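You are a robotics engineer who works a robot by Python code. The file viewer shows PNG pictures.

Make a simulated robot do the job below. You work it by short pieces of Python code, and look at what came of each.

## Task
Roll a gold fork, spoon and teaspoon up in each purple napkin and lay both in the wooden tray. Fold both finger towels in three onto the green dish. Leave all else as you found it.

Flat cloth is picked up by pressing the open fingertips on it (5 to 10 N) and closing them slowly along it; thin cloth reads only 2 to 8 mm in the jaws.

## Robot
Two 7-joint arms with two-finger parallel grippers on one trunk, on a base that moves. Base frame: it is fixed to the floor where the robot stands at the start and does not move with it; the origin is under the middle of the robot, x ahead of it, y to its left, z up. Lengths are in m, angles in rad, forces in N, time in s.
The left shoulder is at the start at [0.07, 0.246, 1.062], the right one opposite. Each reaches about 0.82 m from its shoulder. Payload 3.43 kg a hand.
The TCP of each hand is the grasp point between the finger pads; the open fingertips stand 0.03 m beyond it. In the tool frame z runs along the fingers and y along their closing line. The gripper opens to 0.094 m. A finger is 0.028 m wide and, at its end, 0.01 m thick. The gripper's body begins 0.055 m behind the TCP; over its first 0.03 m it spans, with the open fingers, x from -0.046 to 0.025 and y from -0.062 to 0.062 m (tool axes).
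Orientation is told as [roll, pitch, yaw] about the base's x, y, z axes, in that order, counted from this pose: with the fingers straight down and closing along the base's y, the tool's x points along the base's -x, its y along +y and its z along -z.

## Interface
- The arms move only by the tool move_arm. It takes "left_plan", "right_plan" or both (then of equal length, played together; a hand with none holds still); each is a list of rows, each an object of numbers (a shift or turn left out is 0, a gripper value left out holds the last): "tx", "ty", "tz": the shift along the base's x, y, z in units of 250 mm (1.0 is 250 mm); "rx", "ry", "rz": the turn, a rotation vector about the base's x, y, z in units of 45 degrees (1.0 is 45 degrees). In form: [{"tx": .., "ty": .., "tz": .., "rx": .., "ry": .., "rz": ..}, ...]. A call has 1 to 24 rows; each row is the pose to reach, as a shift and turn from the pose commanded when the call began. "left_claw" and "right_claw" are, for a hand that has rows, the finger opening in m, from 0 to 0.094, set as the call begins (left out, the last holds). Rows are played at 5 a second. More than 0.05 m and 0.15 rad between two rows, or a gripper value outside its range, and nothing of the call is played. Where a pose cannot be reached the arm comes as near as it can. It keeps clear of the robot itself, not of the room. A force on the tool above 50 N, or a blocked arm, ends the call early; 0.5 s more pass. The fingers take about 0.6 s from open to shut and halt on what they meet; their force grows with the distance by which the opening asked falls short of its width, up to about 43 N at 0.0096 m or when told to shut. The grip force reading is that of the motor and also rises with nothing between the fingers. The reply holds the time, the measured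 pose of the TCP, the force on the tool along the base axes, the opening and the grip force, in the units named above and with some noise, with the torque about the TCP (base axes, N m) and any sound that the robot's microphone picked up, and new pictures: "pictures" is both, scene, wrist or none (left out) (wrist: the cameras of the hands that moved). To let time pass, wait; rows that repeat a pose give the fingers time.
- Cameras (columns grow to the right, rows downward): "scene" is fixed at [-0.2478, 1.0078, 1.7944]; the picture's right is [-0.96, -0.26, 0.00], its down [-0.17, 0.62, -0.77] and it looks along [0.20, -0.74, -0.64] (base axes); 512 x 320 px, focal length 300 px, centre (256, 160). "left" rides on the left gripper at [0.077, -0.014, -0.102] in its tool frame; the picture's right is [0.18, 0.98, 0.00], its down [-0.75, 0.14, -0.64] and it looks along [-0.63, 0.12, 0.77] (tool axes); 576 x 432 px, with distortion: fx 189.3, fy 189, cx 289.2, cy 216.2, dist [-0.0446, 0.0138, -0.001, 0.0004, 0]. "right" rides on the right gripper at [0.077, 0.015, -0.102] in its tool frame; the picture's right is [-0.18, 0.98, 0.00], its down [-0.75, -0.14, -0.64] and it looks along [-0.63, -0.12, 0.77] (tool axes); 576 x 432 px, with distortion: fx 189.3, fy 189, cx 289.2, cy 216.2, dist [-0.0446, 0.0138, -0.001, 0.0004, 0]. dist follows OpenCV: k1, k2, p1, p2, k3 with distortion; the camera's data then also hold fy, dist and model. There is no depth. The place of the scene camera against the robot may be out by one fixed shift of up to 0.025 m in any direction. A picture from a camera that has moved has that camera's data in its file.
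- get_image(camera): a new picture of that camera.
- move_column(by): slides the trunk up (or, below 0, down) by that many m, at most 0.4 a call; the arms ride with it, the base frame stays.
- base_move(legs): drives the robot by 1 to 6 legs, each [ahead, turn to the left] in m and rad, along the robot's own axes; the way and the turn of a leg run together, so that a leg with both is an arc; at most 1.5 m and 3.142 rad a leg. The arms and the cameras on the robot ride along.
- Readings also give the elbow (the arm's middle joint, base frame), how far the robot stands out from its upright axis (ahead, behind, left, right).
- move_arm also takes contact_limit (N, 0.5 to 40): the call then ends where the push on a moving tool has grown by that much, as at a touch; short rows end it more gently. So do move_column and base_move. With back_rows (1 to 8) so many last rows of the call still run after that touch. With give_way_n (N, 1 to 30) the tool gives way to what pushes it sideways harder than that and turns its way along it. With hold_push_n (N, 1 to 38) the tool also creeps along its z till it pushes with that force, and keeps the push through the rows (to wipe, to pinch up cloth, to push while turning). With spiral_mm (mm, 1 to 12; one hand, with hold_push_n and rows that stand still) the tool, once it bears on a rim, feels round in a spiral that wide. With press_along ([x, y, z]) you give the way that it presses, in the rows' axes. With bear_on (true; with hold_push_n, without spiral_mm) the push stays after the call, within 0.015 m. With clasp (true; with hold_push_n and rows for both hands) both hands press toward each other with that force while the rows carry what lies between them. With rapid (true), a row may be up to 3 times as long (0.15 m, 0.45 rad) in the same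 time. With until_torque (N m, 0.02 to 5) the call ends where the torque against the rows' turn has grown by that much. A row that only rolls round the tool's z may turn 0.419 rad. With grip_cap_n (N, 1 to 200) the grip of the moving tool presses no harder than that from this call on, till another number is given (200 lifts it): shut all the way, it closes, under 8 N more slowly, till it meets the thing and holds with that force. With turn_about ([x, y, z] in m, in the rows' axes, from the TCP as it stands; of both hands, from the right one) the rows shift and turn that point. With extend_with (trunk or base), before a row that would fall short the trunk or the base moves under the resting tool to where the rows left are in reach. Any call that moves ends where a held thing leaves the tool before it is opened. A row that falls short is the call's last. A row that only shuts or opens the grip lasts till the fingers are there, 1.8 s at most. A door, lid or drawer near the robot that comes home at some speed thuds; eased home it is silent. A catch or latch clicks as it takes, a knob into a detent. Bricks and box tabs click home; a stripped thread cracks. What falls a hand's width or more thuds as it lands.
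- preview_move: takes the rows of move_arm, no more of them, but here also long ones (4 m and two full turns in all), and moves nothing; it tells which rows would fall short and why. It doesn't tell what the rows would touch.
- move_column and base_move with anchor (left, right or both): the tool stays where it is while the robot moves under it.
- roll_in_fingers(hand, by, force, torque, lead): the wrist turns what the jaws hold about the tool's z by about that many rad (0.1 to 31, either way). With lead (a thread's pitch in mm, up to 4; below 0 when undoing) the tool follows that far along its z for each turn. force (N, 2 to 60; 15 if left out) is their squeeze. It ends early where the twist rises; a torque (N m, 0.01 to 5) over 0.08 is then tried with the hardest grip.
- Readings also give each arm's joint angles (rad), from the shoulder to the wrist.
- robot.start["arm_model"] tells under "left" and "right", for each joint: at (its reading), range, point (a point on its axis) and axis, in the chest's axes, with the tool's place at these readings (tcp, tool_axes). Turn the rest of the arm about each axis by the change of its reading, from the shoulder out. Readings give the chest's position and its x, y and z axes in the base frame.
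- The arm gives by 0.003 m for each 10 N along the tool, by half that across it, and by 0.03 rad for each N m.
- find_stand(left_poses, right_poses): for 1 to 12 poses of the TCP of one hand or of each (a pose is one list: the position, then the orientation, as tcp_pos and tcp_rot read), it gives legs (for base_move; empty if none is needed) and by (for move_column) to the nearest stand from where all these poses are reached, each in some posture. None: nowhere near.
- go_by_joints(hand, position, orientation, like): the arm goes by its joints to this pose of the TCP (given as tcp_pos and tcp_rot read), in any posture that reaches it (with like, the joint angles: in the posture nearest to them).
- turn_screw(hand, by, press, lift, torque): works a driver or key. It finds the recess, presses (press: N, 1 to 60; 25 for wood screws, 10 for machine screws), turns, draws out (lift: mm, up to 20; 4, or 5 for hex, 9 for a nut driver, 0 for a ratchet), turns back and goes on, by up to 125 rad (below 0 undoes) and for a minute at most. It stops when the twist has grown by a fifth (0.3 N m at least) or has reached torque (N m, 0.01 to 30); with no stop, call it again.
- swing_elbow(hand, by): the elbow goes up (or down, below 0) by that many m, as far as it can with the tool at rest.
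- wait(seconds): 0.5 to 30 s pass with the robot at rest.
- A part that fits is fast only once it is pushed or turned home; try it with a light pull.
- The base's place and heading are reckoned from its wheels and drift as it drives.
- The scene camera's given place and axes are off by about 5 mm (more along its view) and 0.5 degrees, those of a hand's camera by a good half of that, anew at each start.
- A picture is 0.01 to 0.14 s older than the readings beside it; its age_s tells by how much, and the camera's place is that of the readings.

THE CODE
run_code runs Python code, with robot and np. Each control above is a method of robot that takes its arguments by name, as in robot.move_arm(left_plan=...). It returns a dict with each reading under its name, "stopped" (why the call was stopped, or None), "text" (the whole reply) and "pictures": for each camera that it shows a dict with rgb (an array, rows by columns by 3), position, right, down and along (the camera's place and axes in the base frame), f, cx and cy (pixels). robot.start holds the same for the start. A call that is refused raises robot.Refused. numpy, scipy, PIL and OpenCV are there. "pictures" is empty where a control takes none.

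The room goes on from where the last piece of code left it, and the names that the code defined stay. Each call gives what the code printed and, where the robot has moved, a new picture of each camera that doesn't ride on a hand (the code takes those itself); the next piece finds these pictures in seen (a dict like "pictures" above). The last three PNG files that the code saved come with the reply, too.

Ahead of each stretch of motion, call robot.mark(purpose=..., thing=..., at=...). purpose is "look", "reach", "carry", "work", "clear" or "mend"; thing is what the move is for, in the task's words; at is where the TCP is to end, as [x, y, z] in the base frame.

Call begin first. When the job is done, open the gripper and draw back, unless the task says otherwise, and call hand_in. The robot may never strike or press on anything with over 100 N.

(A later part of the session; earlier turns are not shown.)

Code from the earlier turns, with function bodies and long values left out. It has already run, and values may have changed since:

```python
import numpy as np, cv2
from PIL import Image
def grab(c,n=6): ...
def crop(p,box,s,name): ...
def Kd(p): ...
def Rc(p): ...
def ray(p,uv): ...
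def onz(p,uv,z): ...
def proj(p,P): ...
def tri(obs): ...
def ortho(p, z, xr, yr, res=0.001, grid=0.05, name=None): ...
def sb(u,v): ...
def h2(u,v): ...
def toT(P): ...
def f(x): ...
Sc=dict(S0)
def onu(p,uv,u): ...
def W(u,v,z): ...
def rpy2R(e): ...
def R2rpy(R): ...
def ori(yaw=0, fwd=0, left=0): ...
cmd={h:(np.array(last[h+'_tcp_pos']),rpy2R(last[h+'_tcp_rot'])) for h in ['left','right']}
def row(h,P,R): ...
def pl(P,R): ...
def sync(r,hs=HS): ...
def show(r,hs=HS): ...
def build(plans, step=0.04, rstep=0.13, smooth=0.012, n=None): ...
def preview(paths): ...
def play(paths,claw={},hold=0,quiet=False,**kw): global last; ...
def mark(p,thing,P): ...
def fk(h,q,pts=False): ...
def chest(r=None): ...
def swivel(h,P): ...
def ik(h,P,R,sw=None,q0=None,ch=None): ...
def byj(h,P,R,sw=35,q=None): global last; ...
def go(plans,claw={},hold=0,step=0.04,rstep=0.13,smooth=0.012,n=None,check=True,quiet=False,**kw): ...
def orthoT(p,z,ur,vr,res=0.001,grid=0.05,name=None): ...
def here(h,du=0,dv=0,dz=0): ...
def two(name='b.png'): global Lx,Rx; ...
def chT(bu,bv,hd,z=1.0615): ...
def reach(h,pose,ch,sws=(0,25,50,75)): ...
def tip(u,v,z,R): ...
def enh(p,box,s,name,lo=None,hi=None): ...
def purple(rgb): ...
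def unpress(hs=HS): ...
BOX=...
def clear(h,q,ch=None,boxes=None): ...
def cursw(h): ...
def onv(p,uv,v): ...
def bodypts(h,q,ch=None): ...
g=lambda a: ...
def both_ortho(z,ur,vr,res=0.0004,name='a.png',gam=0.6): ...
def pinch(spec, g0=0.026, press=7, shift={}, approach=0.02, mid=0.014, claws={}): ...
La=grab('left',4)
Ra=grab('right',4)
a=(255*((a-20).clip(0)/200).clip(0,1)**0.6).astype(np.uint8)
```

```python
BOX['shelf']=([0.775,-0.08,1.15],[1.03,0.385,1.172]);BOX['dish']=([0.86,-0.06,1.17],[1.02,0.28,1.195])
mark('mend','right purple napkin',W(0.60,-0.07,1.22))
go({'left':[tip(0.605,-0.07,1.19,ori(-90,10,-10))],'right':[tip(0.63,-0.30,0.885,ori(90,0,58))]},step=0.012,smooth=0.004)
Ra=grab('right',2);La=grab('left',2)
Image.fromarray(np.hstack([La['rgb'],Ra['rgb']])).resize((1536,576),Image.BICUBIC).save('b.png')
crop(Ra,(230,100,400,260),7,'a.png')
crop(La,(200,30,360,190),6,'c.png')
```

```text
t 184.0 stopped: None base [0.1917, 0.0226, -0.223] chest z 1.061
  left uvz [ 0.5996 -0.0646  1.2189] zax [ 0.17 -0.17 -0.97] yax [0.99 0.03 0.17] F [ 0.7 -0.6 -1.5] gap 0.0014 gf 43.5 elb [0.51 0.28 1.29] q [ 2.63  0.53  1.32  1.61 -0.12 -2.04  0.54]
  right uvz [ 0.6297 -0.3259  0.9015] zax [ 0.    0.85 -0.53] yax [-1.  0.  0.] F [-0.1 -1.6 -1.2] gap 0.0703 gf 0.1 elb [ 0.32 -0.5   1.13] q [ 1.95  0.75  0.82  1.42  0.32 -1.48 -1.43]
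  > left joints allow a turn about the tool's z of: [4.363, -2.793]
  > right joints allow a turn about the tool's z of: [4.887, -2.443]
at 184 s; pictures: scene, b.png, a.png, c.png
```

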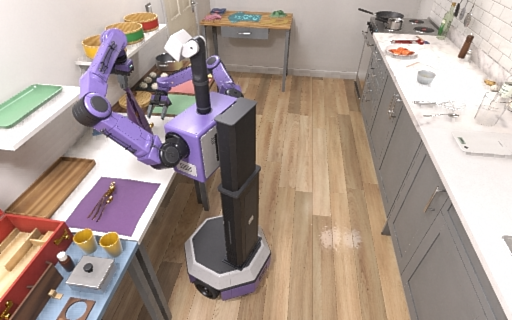

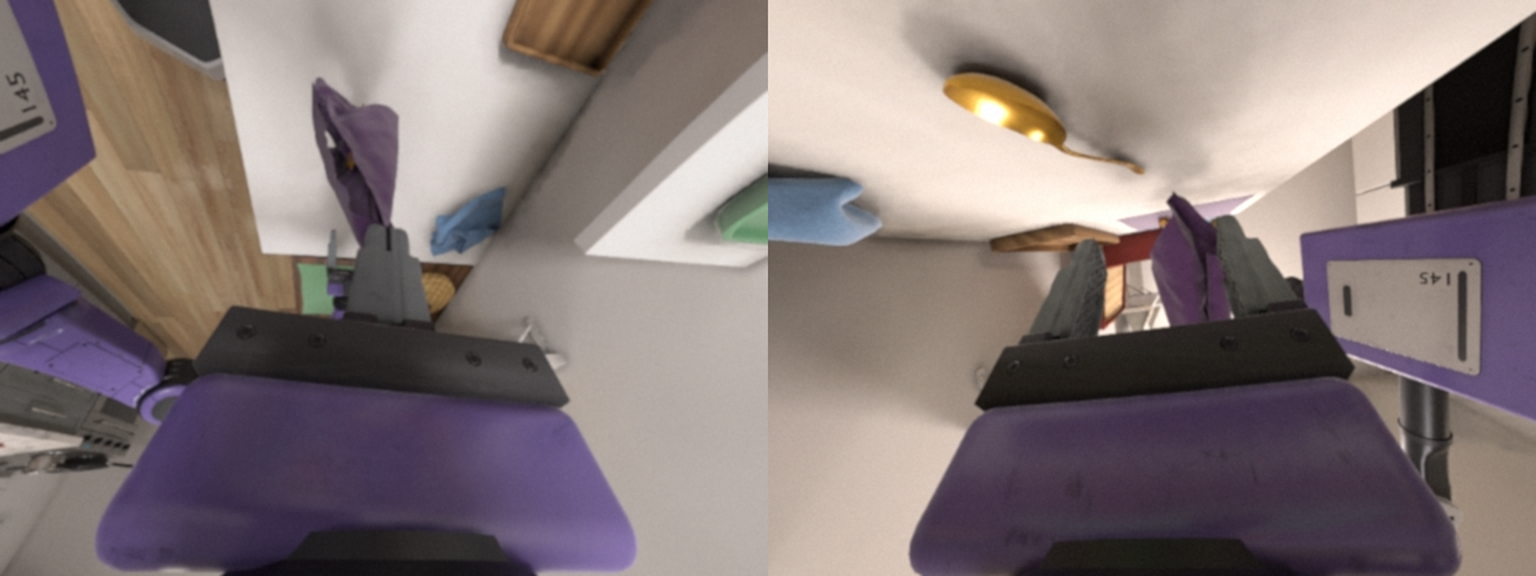

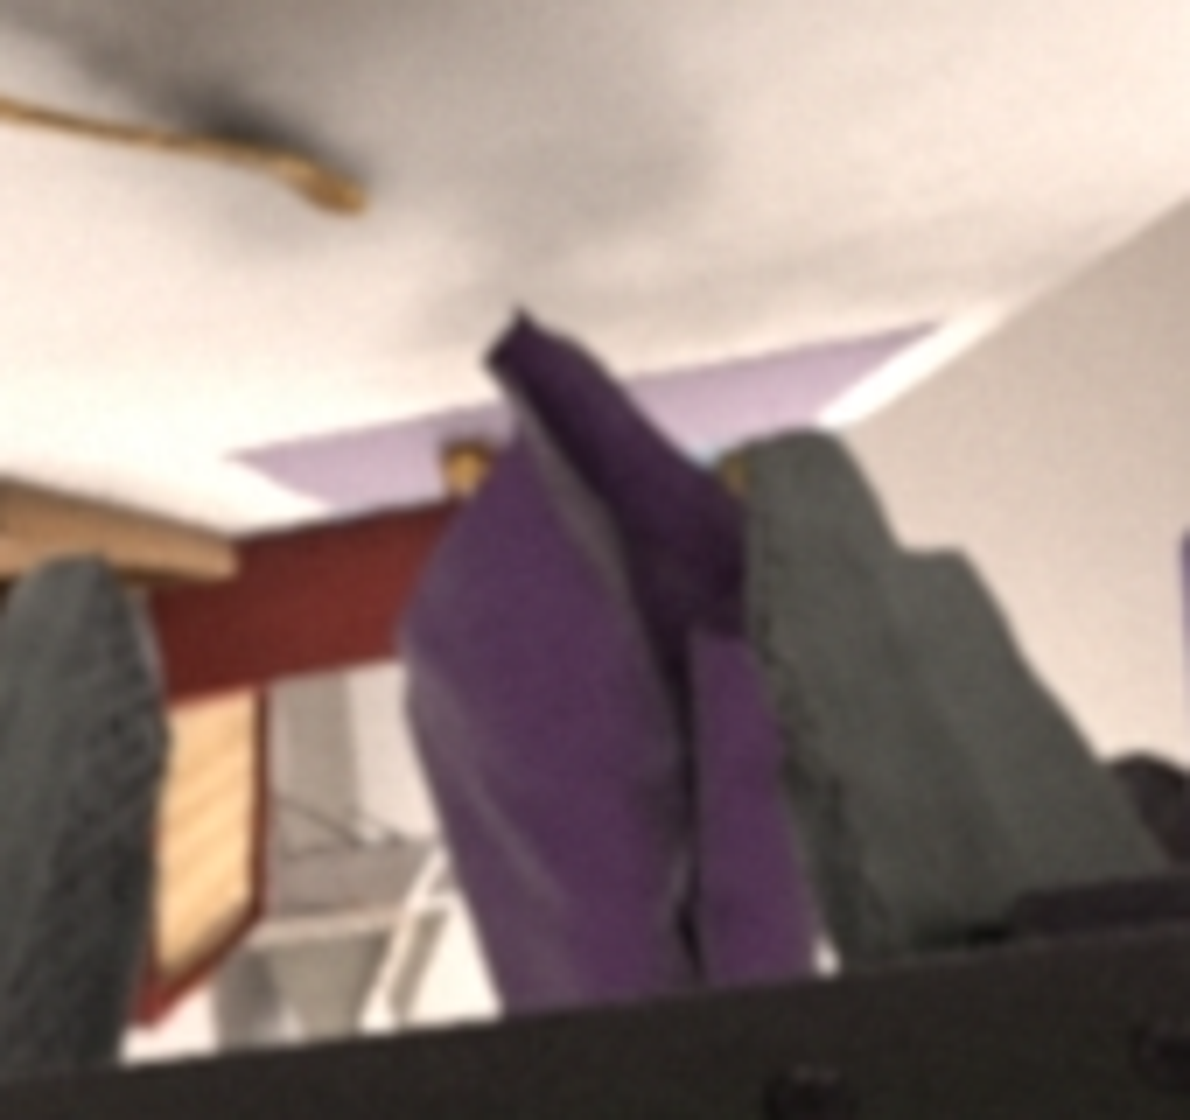

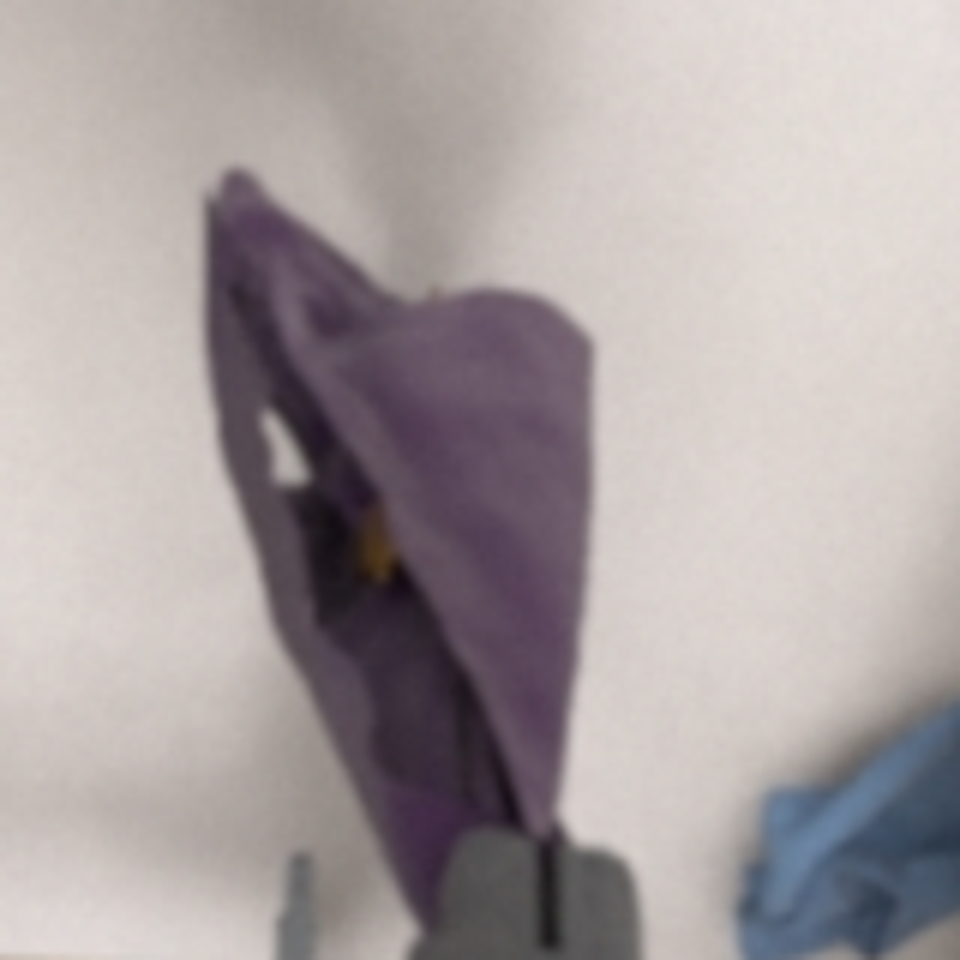

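```python
mark('look','right purple napkin',W(0.59,-0.07,1.21))
go({'left':[tip(0.595,-0.07,1.185,ori(-170,8,-10)),tip(0.59,-0.07,1.185,ori(-245,6,-10))],'right':[tip(0.62,-0.26,0.895,ori(90,0,66)),tip(0.615,-0.215,0.905,ori(90,0,72))]},claw={'right':0.094},rstep=0.12,hold=3)
Ra=grab('right',6);La=grab('left',2)
Image.fromarray(np.hstack([La['rgb'],Ra['rgb']])).resize((1536,576),Image.BICUBIC).save('b.png')
a=Ra['rgb'][80:255,220:400].astype(float);a=(255*((a-15).clip(0)/200).clip(0,1)**0.6).astype(np.uint8)
Image.fromarray(a[::-1,::-1]).resize((1260,1225),Image.BICUBIC).save('a.png')
```

```text
t 190.3 stopped: None base [0.1917, 0.0226, -0.223] chest z 1.0613
  left uvz [ 0.5869 -0.0647  1.2135] zax [ 0.1  -0.17 -0.98] yax [-0.9  -0.44 -0.02] F [ 0.2 -0.  -0.8] gap 0.0014 gf 43.0 elb [0.58 0.25 1.22] q [ 2.17  0.52  1.88  1.63 -0.08 -2.5  -1.63]
  right uvz [ 0.6152 -0.2434  0.9146] zax [ 0.    0.95 -0.31] yax [-1.  0.  0.] F [-0.3 -1.7 -0.7] gap 0.0941 gf 0.1 elb [ 0.32 -0.51  1.11] q [ 1.85  0.78  0.94  1.6   0.42 -1.32 -1.53]
  > left joints allow a turn about the tool's z of: [1.745, -5.411]
  > right joints allow a turn about the tool's z of: [4.887, -2.269]
at 194 s; pictures: scene, b.png, a.png
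```

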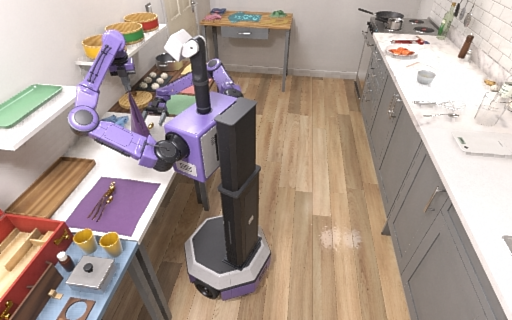

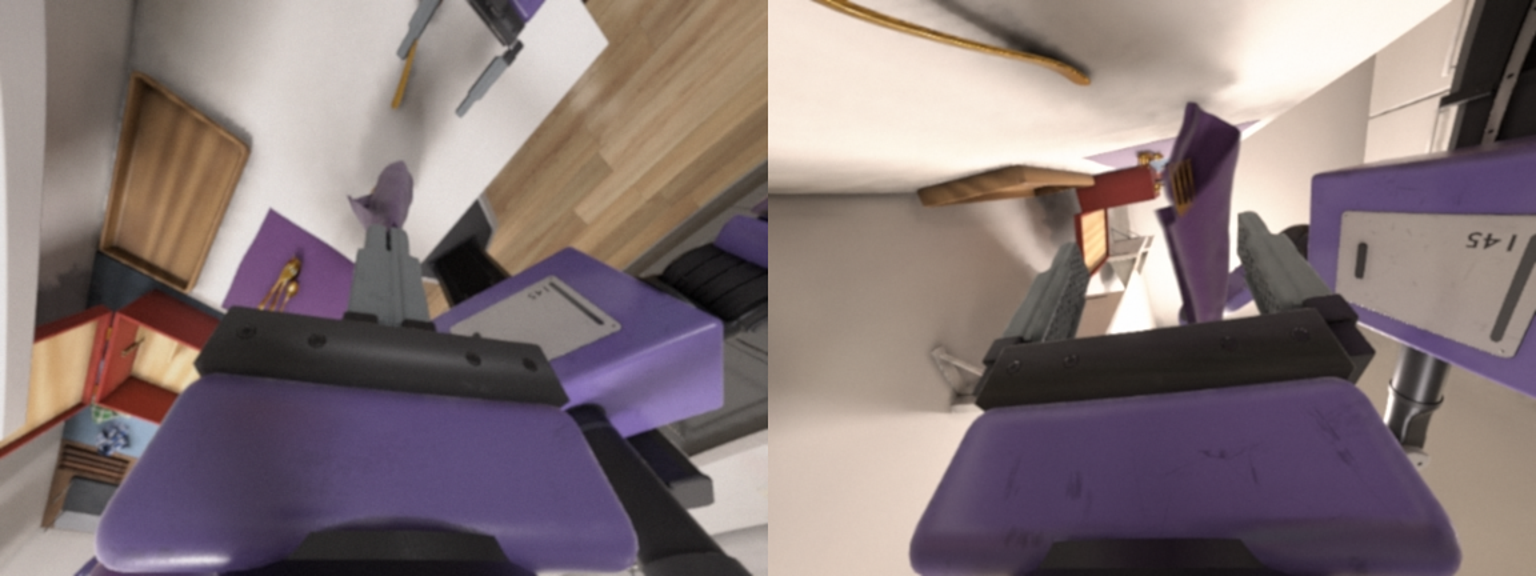

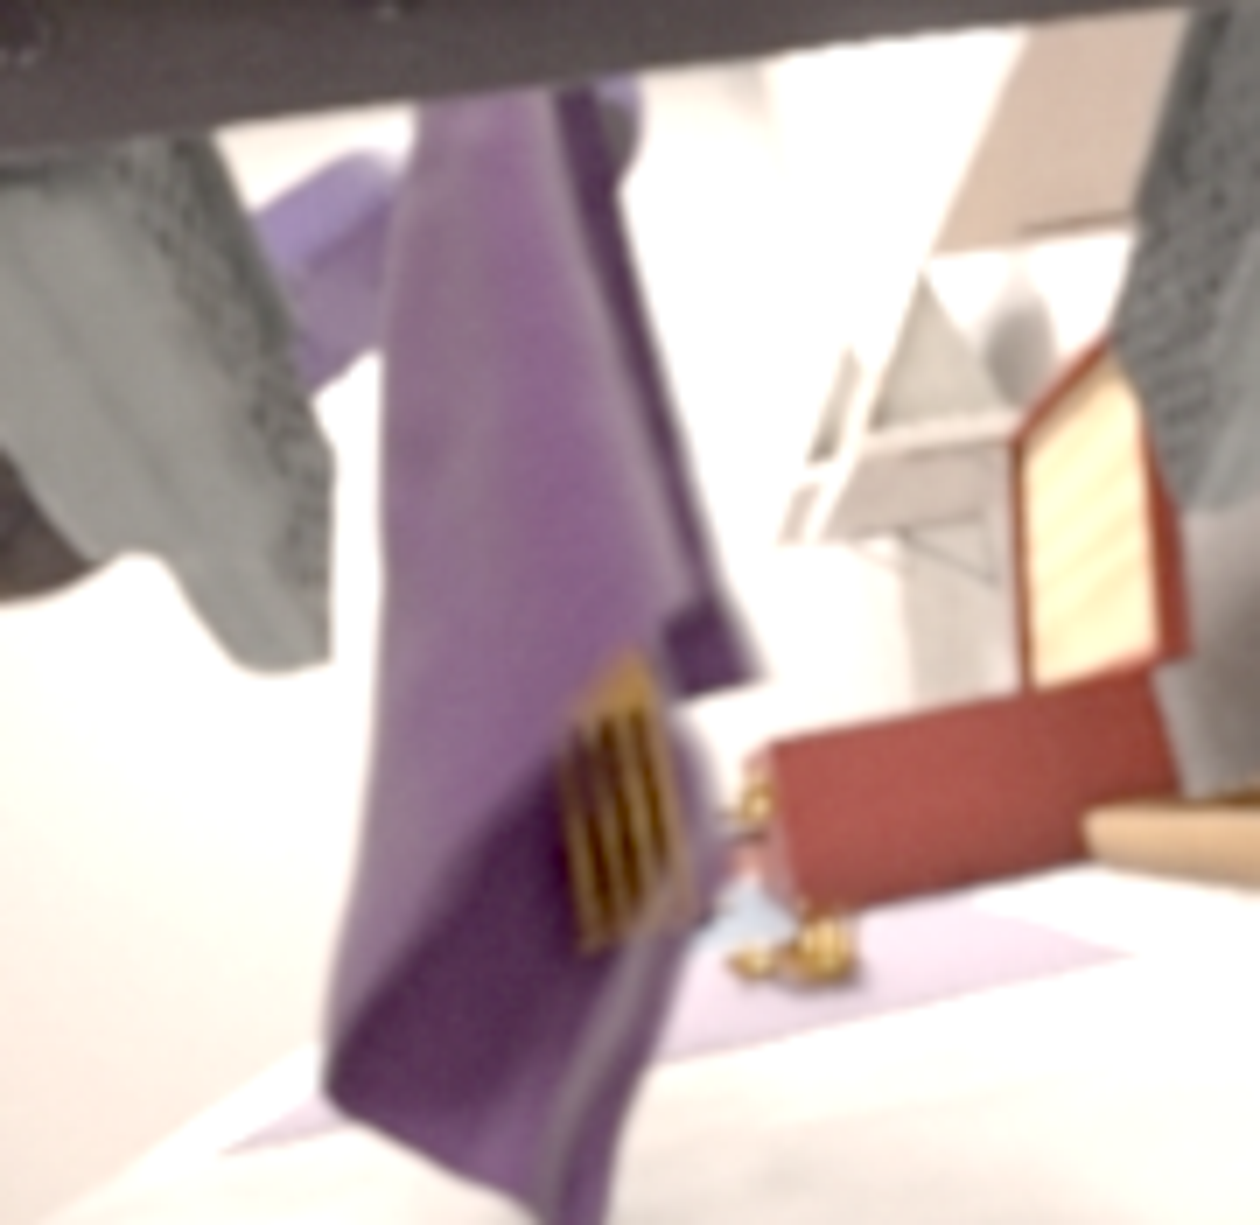

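```python
R5=Ra
for q in [(308.1,121.6),(312.4,154.5),(316,119),(301,125)]: print(q,[toT(onv(R5,q,v)) for v in [-0.11,-0.085,-0.06]])
mark('mend','gold fork',W(0.595,-0.19,0.90))
go({'right':[tip(0.597,-0.16,0.888,ori(90,0,66))]},claw={'right':0.05},step=0.02)
Ra=grab('right',6)
a=Ra['rgb'][80:255,220:400].astype(float);a=(255*((a-15).clip(0)/200).clip(0,1)**0.6).astype(np.uint8)
Image.fromarray(a[::-1,::-1]).resize((1260,1225),Image.BICUBIC).save('a.png')
La=grab('left',4);crop(La,(230,0,400,170),7,'b.png')
print(toT(R5['position']),toT(Ra['position']))
```

```text
(308.1, 121.6) [array([ 0.5889, -0.11  ,  0.8543]), array([ 0.5877, -0.085 ,  0.8524]), array([ 0.5866, -0.06  ,  0.8505])]
(312.4, 154.5) [array([ 0.5889, -0.11  ,  0.8931]), array([ 0.5878, -0.085 ,  0.8951]), array([ 0.5867, -0.06  ,  0.897 ])]
(316, 119) [array([ 0.5791, -0.11  ,  0.8531]), array([ 0.5771, -0.085 ,  0.8512]), array([ 0.575 , -0.06  ,  0.8492])]
(301, 125) [array([ 0.5979, -0.11  ,  0.8565]), array([ 0.5977, -0.085 ,  0.8548]), array([ 0.5974, -0.06  ,  0.8532])]
t 195.9 stopped: None base [0.1917, 0.0226, -0.223] chest z 1.0613
  right uvz [ 0.5977 -0.1877  0.9006] zax [ 0.    0.91 -0.41] yax [-1.  0.  0.] F [-0.2 -1.2 -0.7] gap 0.0504 gf 0.1 elb [ 0.33 -0.5   1.12] q [ 1.92  0.73  0.9   1.76  0.28 -1.06 -1.56]
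  > right joints allow a turn about the tool's z of: [5.061, -2.443]
[ 0.6    -0.3638  0.8733] [ 0.5826 -0.312   0.8722]
at 197 s; pictures: scene, a.png, b.png
```

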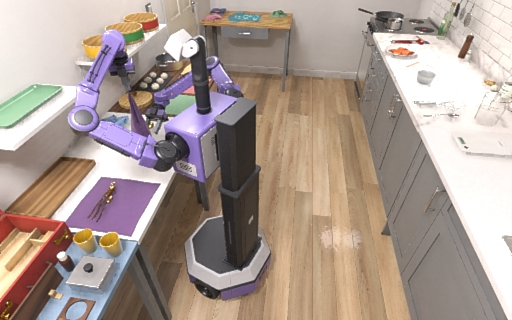

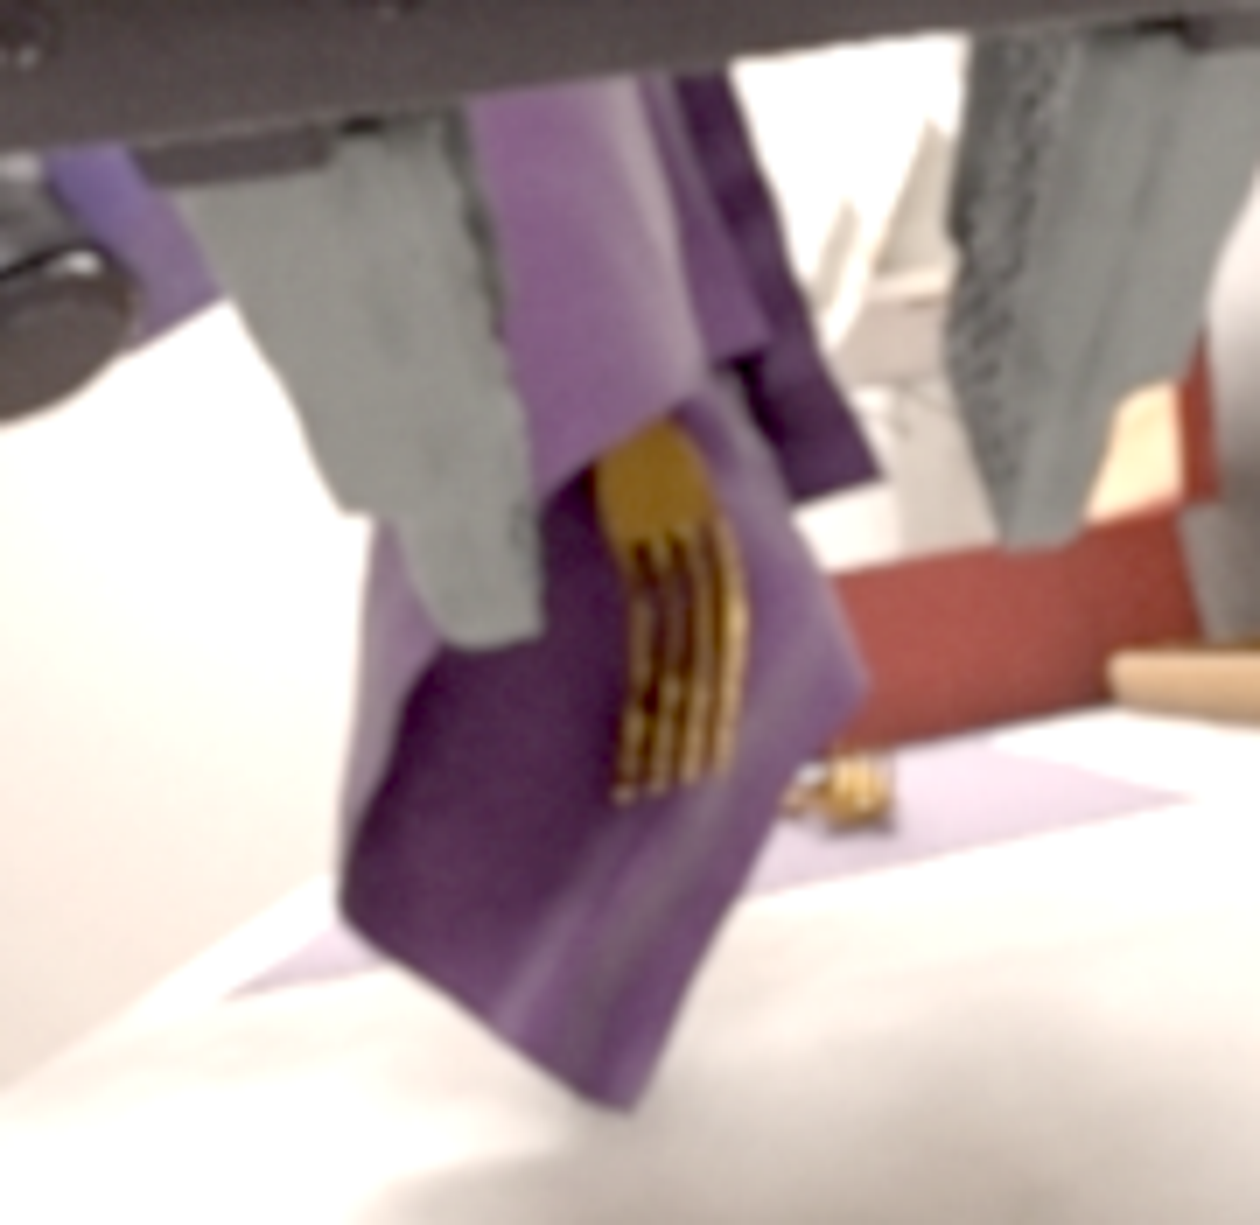

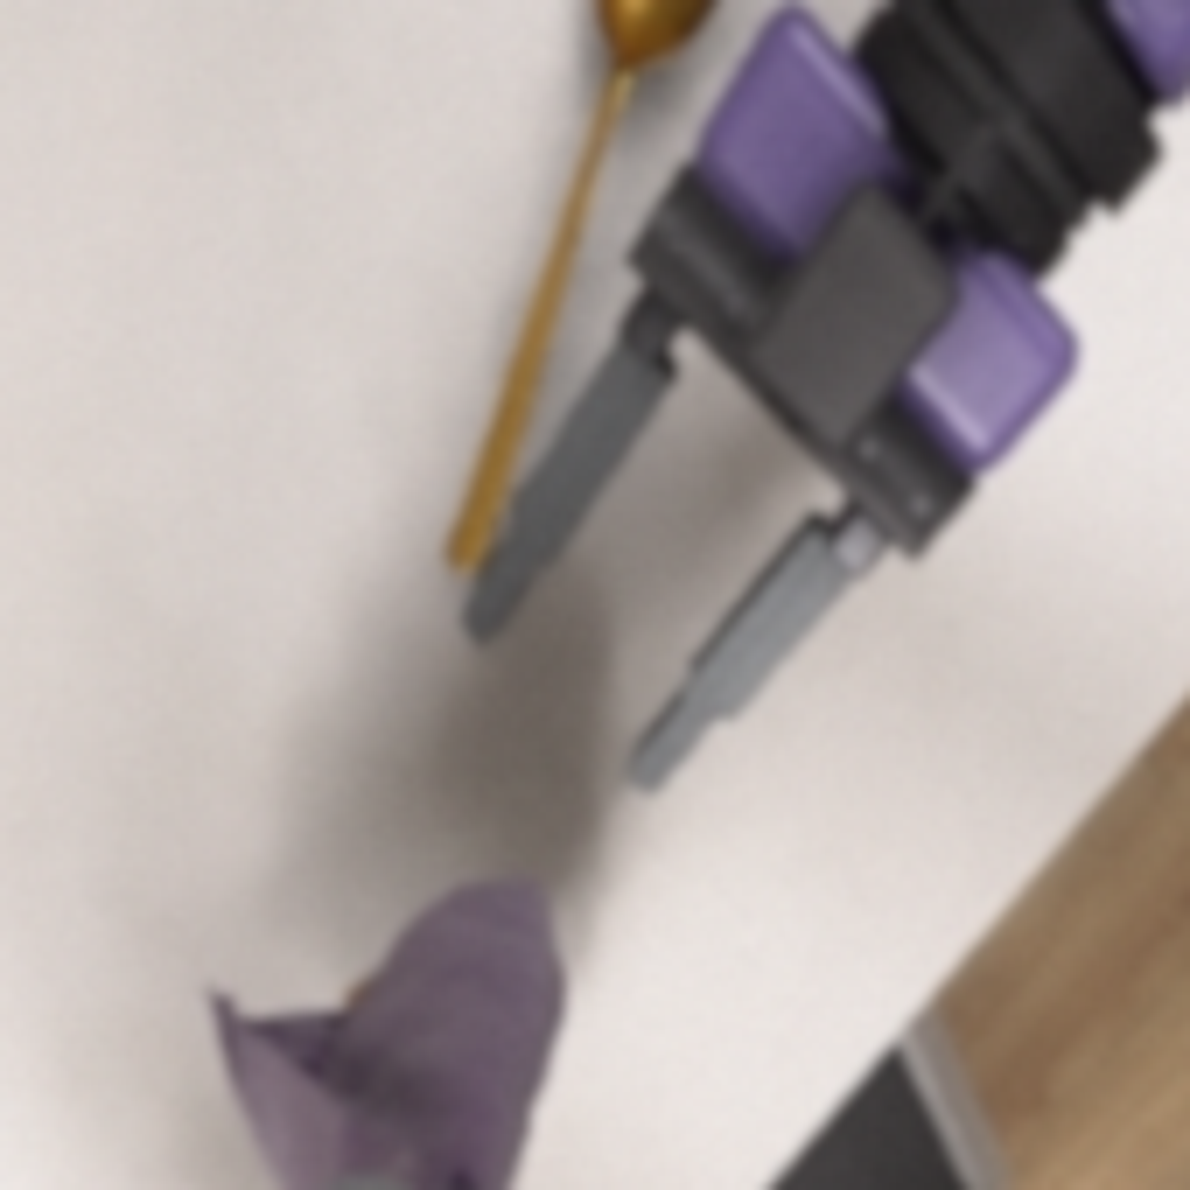

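```python
fl=lambda x,y:(400-x/7-0.5,255-y/7-0.5)
def T(obs):
    X,e=tri(obs);return toT(X),np.round(e,4)
print('tips',T([(R5,fl(640,935)),(Ra,fl(670,792))]))
print('root',T([(R5,fl(610,712)),(Ra,fl(665,538))]))
print('tipL',T([(R5,fl(588,952)),(Ra,fl(622,803))]))
print('bottom',T([(R5,fl(328,1085)),(Ra,fl(340,905))]))
print('corner',T([(R5,fl(768,678)),(Ra,fl(885,477))]))
for q in [(670,792),(665,538),(620,803),(720,778),(598,480),(745,600)]:print(q,[toT(onv(Ra,fl(*q),v)) for v in [-0.1,-0.08]])
print('L gold',[toT(onz(La,(230+355/7,990/7),z)) for z in [0.852,0.89]])
print('L front',[toT(onz(La,(230+510/7,880/7),z)) for z in [0.84,0.89]])
```

```text
tips (array([0.5791, 0.0819, 0.8365]), array([0.0024, 0.0024]))
root (array([ 0.5855, -0.0352,  0.8954]), array([0.0009, 0.0009]))
tipL (array([0.5667, 0.0452, 0.8386]), array([0.0013, 0.0013]))
bottom (array([0.5025, 0.0162, 0.8267]), array([0.003, 0.003]))
corner (array([ 0.6173, -0.1216,  0.8911]), array([0.0001, 0.0001]))
(670, 792) [array([ 0.5801, -0.1   ,  0.8519]), array([ 0.5799, -0.08  ,  0.85  ])]
(665, 538) [array([ 0.585 , -0.1   ,  0.8892]), array([ 0.5852, -0.08  ,  0.8908])]
(620, 803) [array([ 0.5726, -0.1   ,  0.8516]), array([ 0.5716, -0.08  ,  0.8497])]
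(720, 778) [array([ 0.5878, -0.1   ,  0.8525]), array([ 0.5883, -0.08  ,  0.8507])]
(598, 480) [array([ 0.5759, -0.1   ,  0.8999]), array([ 0.5752, -0.08  ,  0.9025])]
(745, 600) [array([ 0.5958, -0.1   ,  0.8778]), array([ 0.5971, -0.08  ,  0.8783])]
L gold [array([ 0.5983, -0.0551,  0.852 ]), array([ 0.6001, -0.0594,  0.89  ])]
L front [array([ 0.5759, -0.1133,  0.84  ]), array([ 0.5806, -0.1128,  0.89  ])]
at 197 s; pictures: none, as the robot has not moved
```

```python
mark('mend','gold fork',W(0.586,-0.08,0.885))
go({'right':[tip(0.586,-0.12,0.88,ori(90,0,64)),tip(0.586,-0.085,0.874,ori(90,0,62))]},claw={'right':0.036},step=0.015,hold=2)
def rview(name='a.png',n=4):
    global Ra
    Ra=grab('right',n)
    a=Ra['rgb'][80:255,220:400].astype(float);a=(255*((a-15).clip(0)/200).clip(0,1)**0.6).astype(np.uint8)
    Image.fromarray(a[::-1,::-1]).resize((1260,1225),Image.BICUBIC).save(name)
rview()
La=grab('left',2);crop(La,(230,30,370,170),7,'b.png')
print(toT(Ra['position']))
```

```text
t 198.4 stopped: None base [0.1917, 0.0226, -0.223] chest z 1.0613
  right uvz [ 0.5854 -0.1113  0.8883] zax [ 0.01  0.88 -0.47] yax [-1.    0.01  0.  ] F [-0.7 -1.7 -1.4] gap 0.0364 gf 0.0 elb [ 0.36 -0.47  1.13] q [ 1.93  0.59  0.92  1.87  0.21 -0.78 -1.58]
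  > right joints allow a turn about the tool's z of: [5.061, -2.618]
[ 0.5698 -0.2374  0.8684]
at 200 s; pictures: scene, a.png, b.png
```

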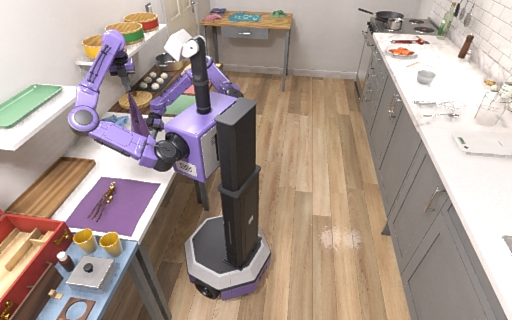

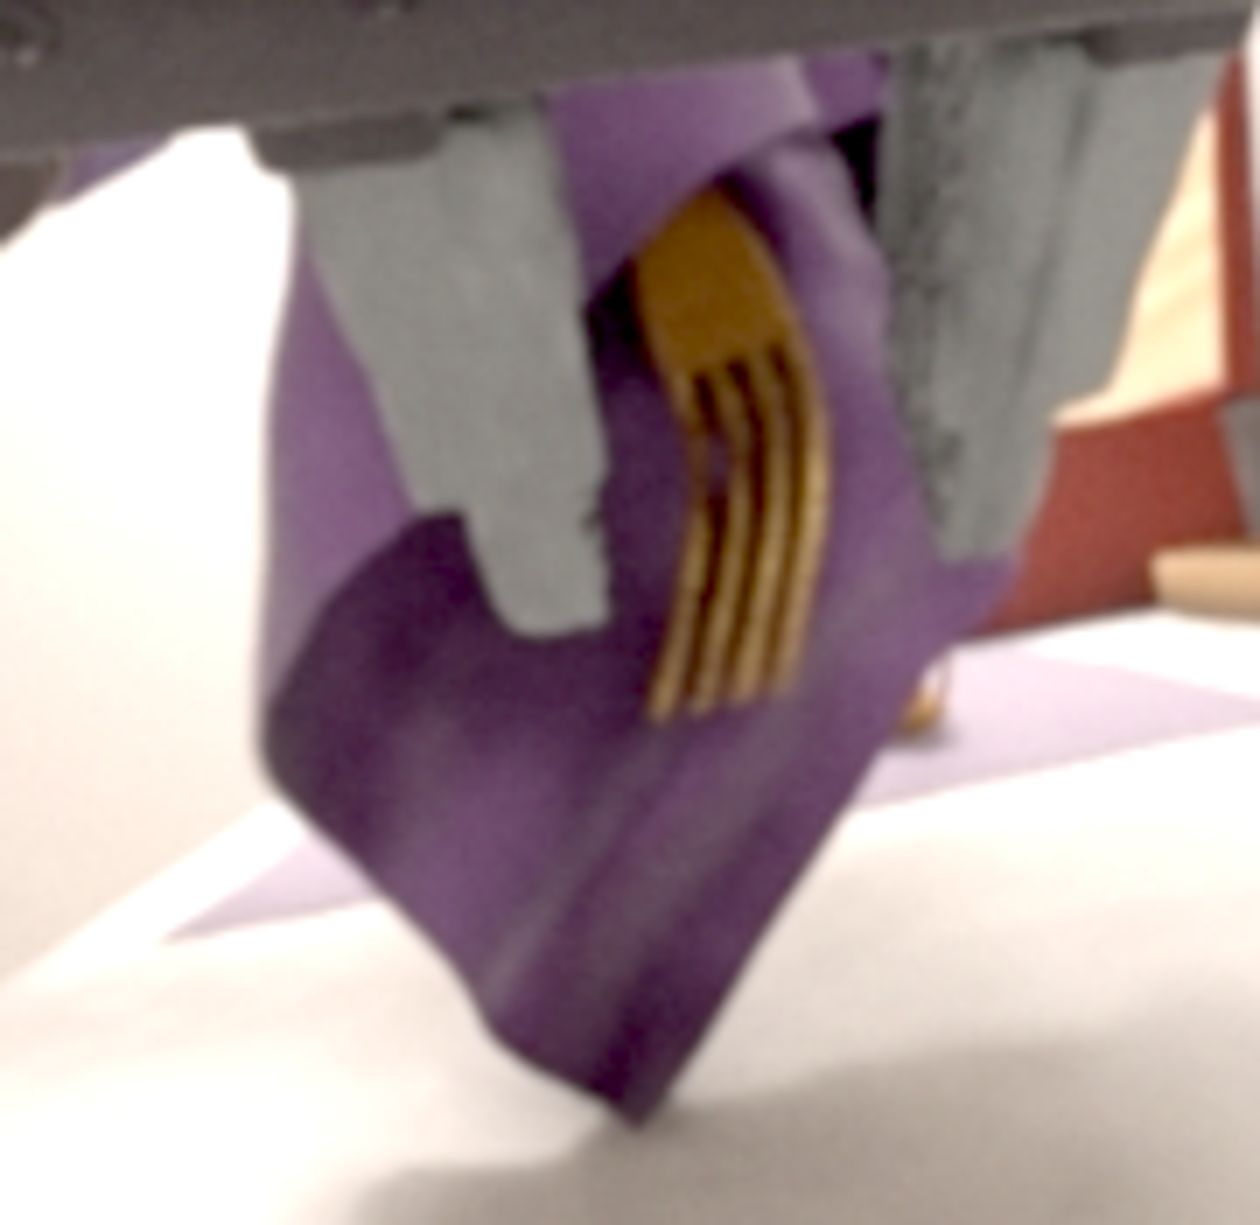

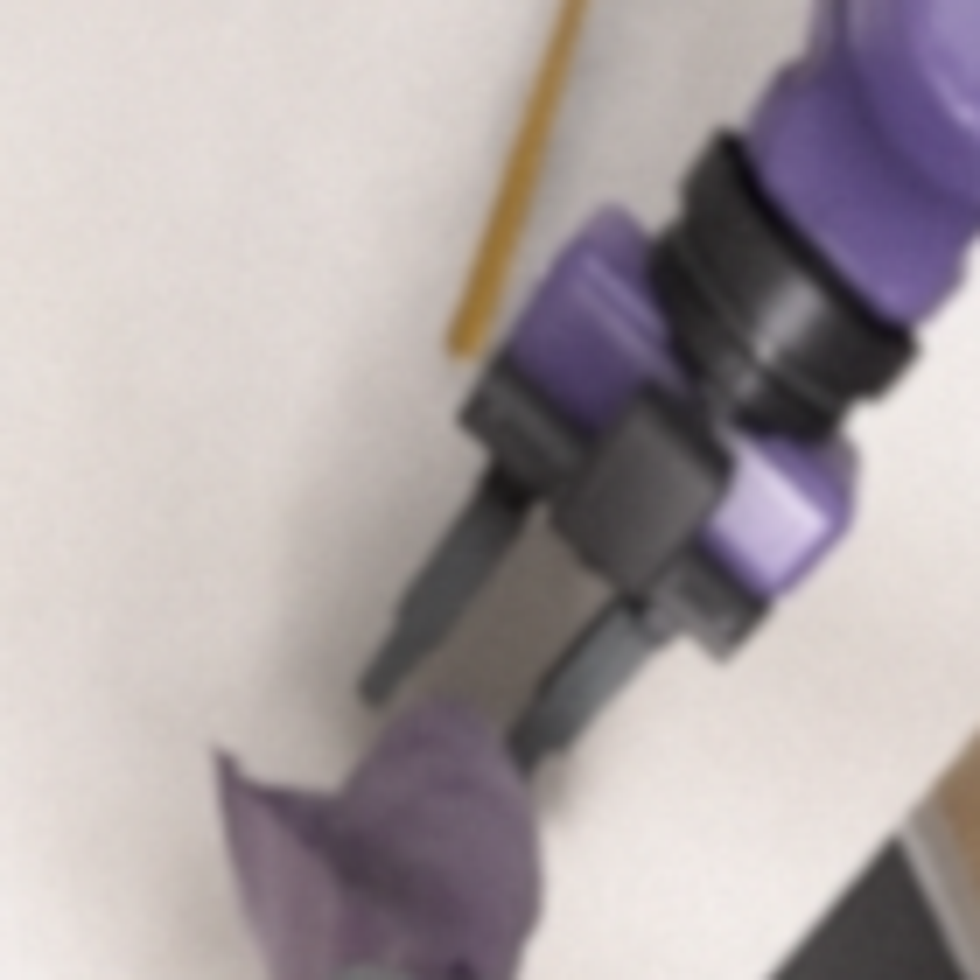

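```python
for q in [(735,360),(722,705),(690,500),(830,480)]:print(q,toT(onv(Ra,fl(*q),-0.063)))
go({'right':[tip(0.588,-0.056,0.869,ori(90,0,62))]},step=0.012,hold=1,quiet=True)
rview('b.png',2)
play({'right':[cmd['right']]},claw={'right':0.0},hold=2)
rview('a.png',2)
```

```text
(735, 360) [ 0.5855 -0.063   0.8922]
(722, 705) [ 0.5769 -0.063   0.849 ]
(690, 500) [ 0.5768 -0.063   0.875 ]
(830, 480) [ 0.5954 -0.063   0.8746]
t 201.8 stopped: None base [0.1917, 0.0226, -0.223] chest z 1.0613
  right uvz [ 0.5883 -0.083   0.8837] zax [ 0.    0.88 -0.47] yax [-1.    0.01  0.  ] F [ 0.5 -1.6 -1.4] gap 0.0046 gf 43.2 elb [ 0.37 -0.46  1.13] q [ 1.9   0.52  0.95  1.86  0.21 -0.71 -1.58]
  > right joints allow a turn about the tool's z of: [5.061, -2.618]
at 203 s; pictures: scene, b.png, a.png
```

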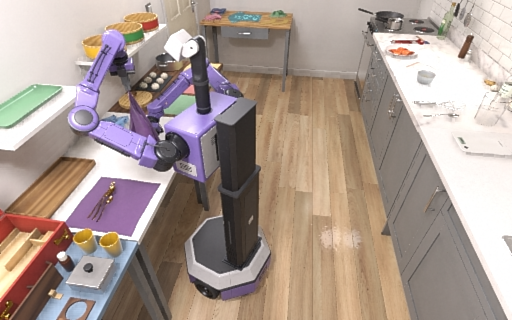

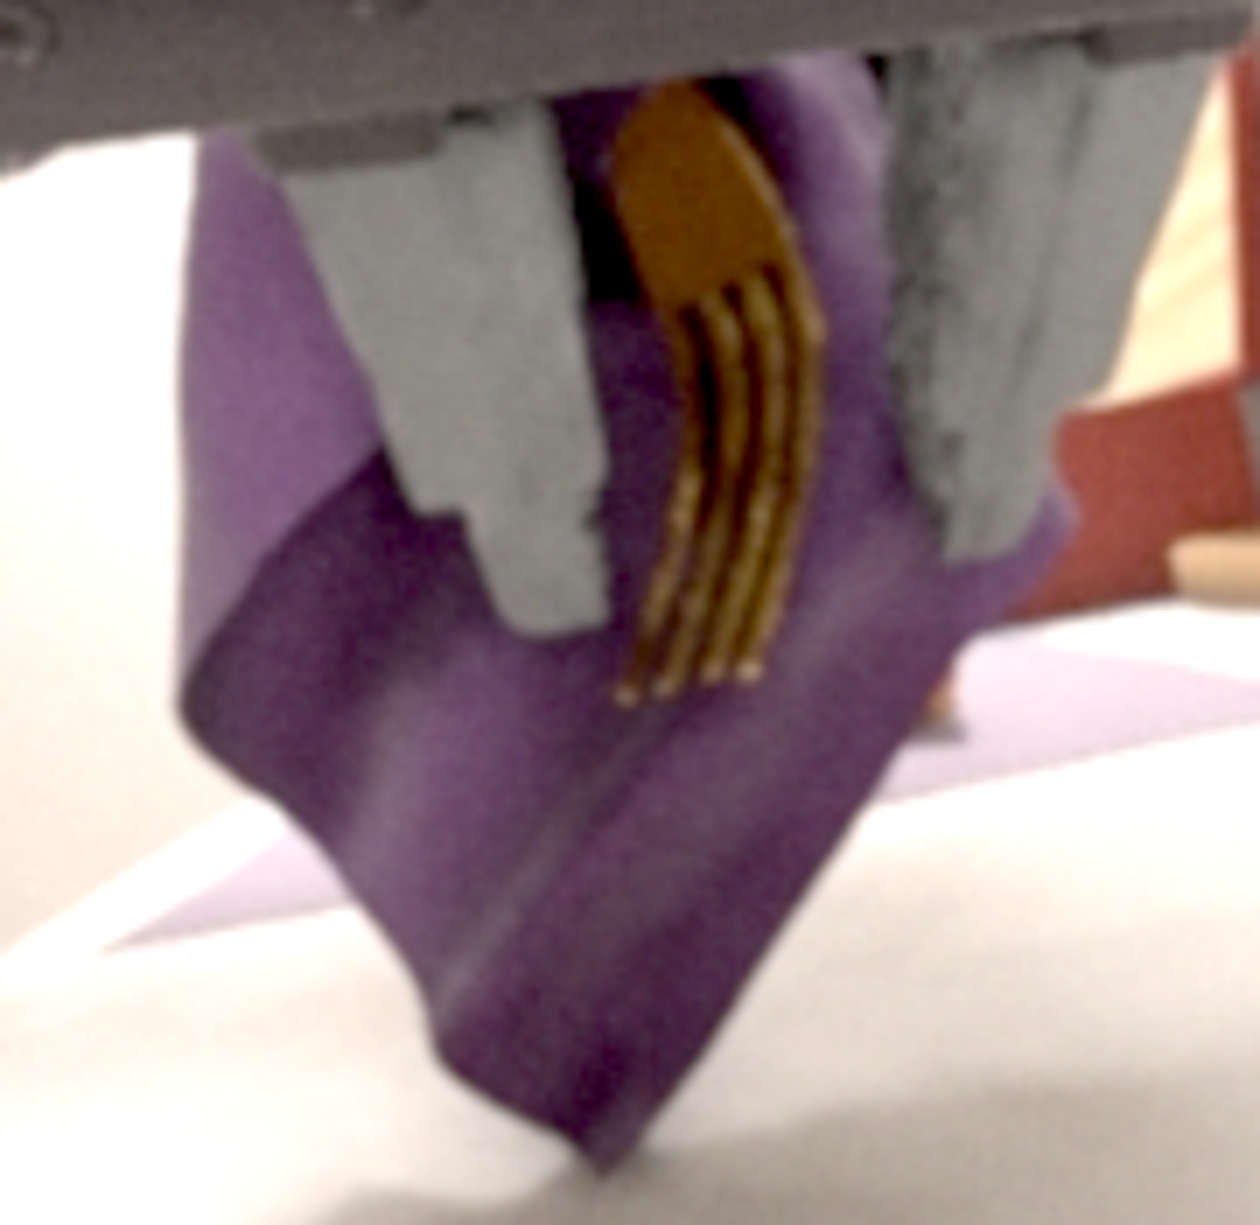

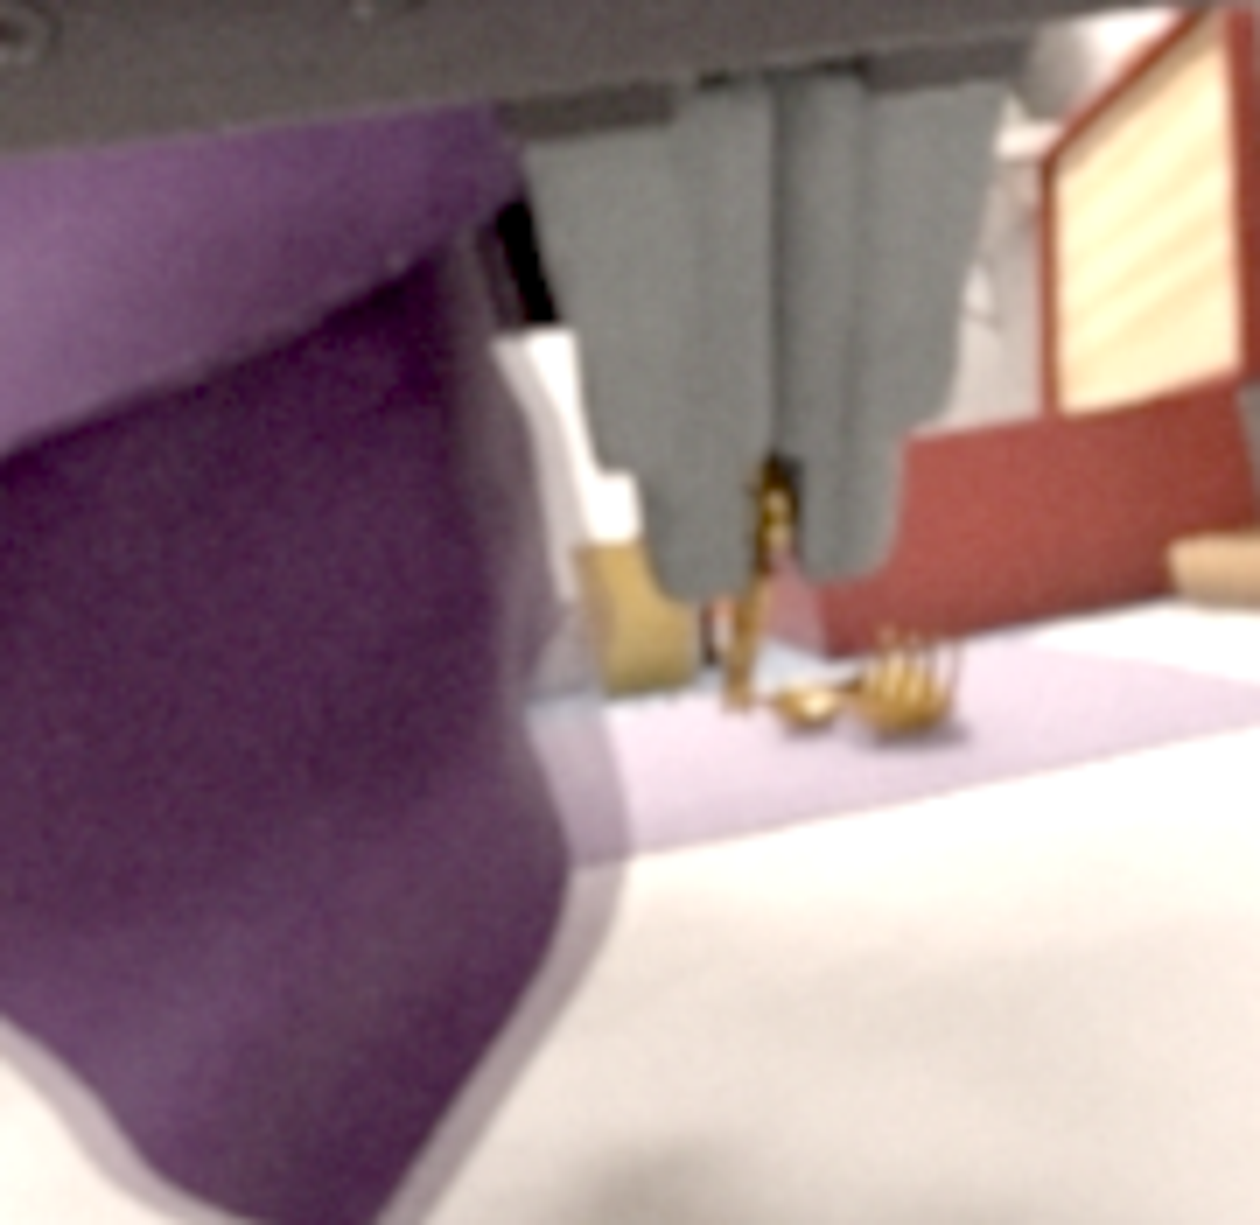

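```python
mark('mend','gold fork',W(0.575,-0.065,1.26))
r=go({'left':[here('left',du=-0.012,dz=0.05)]},step=0.005,contact_limit=5)
show(r,['right'])
rview('a.png',1)
La=grab('left',1);crop(La,(230,30,370,190),7,'b.png')
crop(grab('scene',1),(90,70,190,170),10,'c.png')
```

```text
t 205.7 stopped: stopped in row 9 (left hand): the force on the tool changed by as much as was asked; the commanded pose now lies on the row's line, as far along as the tool got base [0.1917, 0.0226, -0.223] chest z 1.0622
  left uvz [ 0.5803 -0.0651  1.241 ] zax [ 0.11 -0.17 -0.98] yax [-0.9  -0.44 -0.02] F [ 0.3  0.5 -3.7] gap 0.0014 gf 42.4 elb [0.56 0.25 1.25] q [ 2.3   0.5   1.8   1.54 -0.01 -2.49 -1.68]
  > left joints allow a turn about the tool's z of: [1.571, -5.411]
  > stopped in row 9 (left hand): the force on the tool changed by as much as was asked; the commanded pose now lies on the row's line, as far along as the tool got
t 205.7 stopped: stopped in row 9 (left hand): the force on the tool changed by as much as was asked; the commanded pose now lies on the row's line, as far along as the tool got base [0.1917, 0.0226, -0.223] chest z 1.0622
  right uvz [ 0.5892 -0.0835  0.8856] zax [ 0.    0.89 -0.46] yax [-1.    0.01  0.02] F [-0.6 -1.7  0.9] gap 0.0046 gf 42.8 elb [ 0.37 -0.46  1.13] q [ 1.9   0.52  0.95  1.85  0.22 -0.72 -1.57]
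  > left joints allow a turn about the tool's z of: [1.571, -5.411]
  > stopped in row 9 (left hand): the force on the tool changed by as much as was asked; the commanded pose now lies on the row's line, as far along as the tool got
at 208 s; pictures: scene, a.png, b.png, c.png
```

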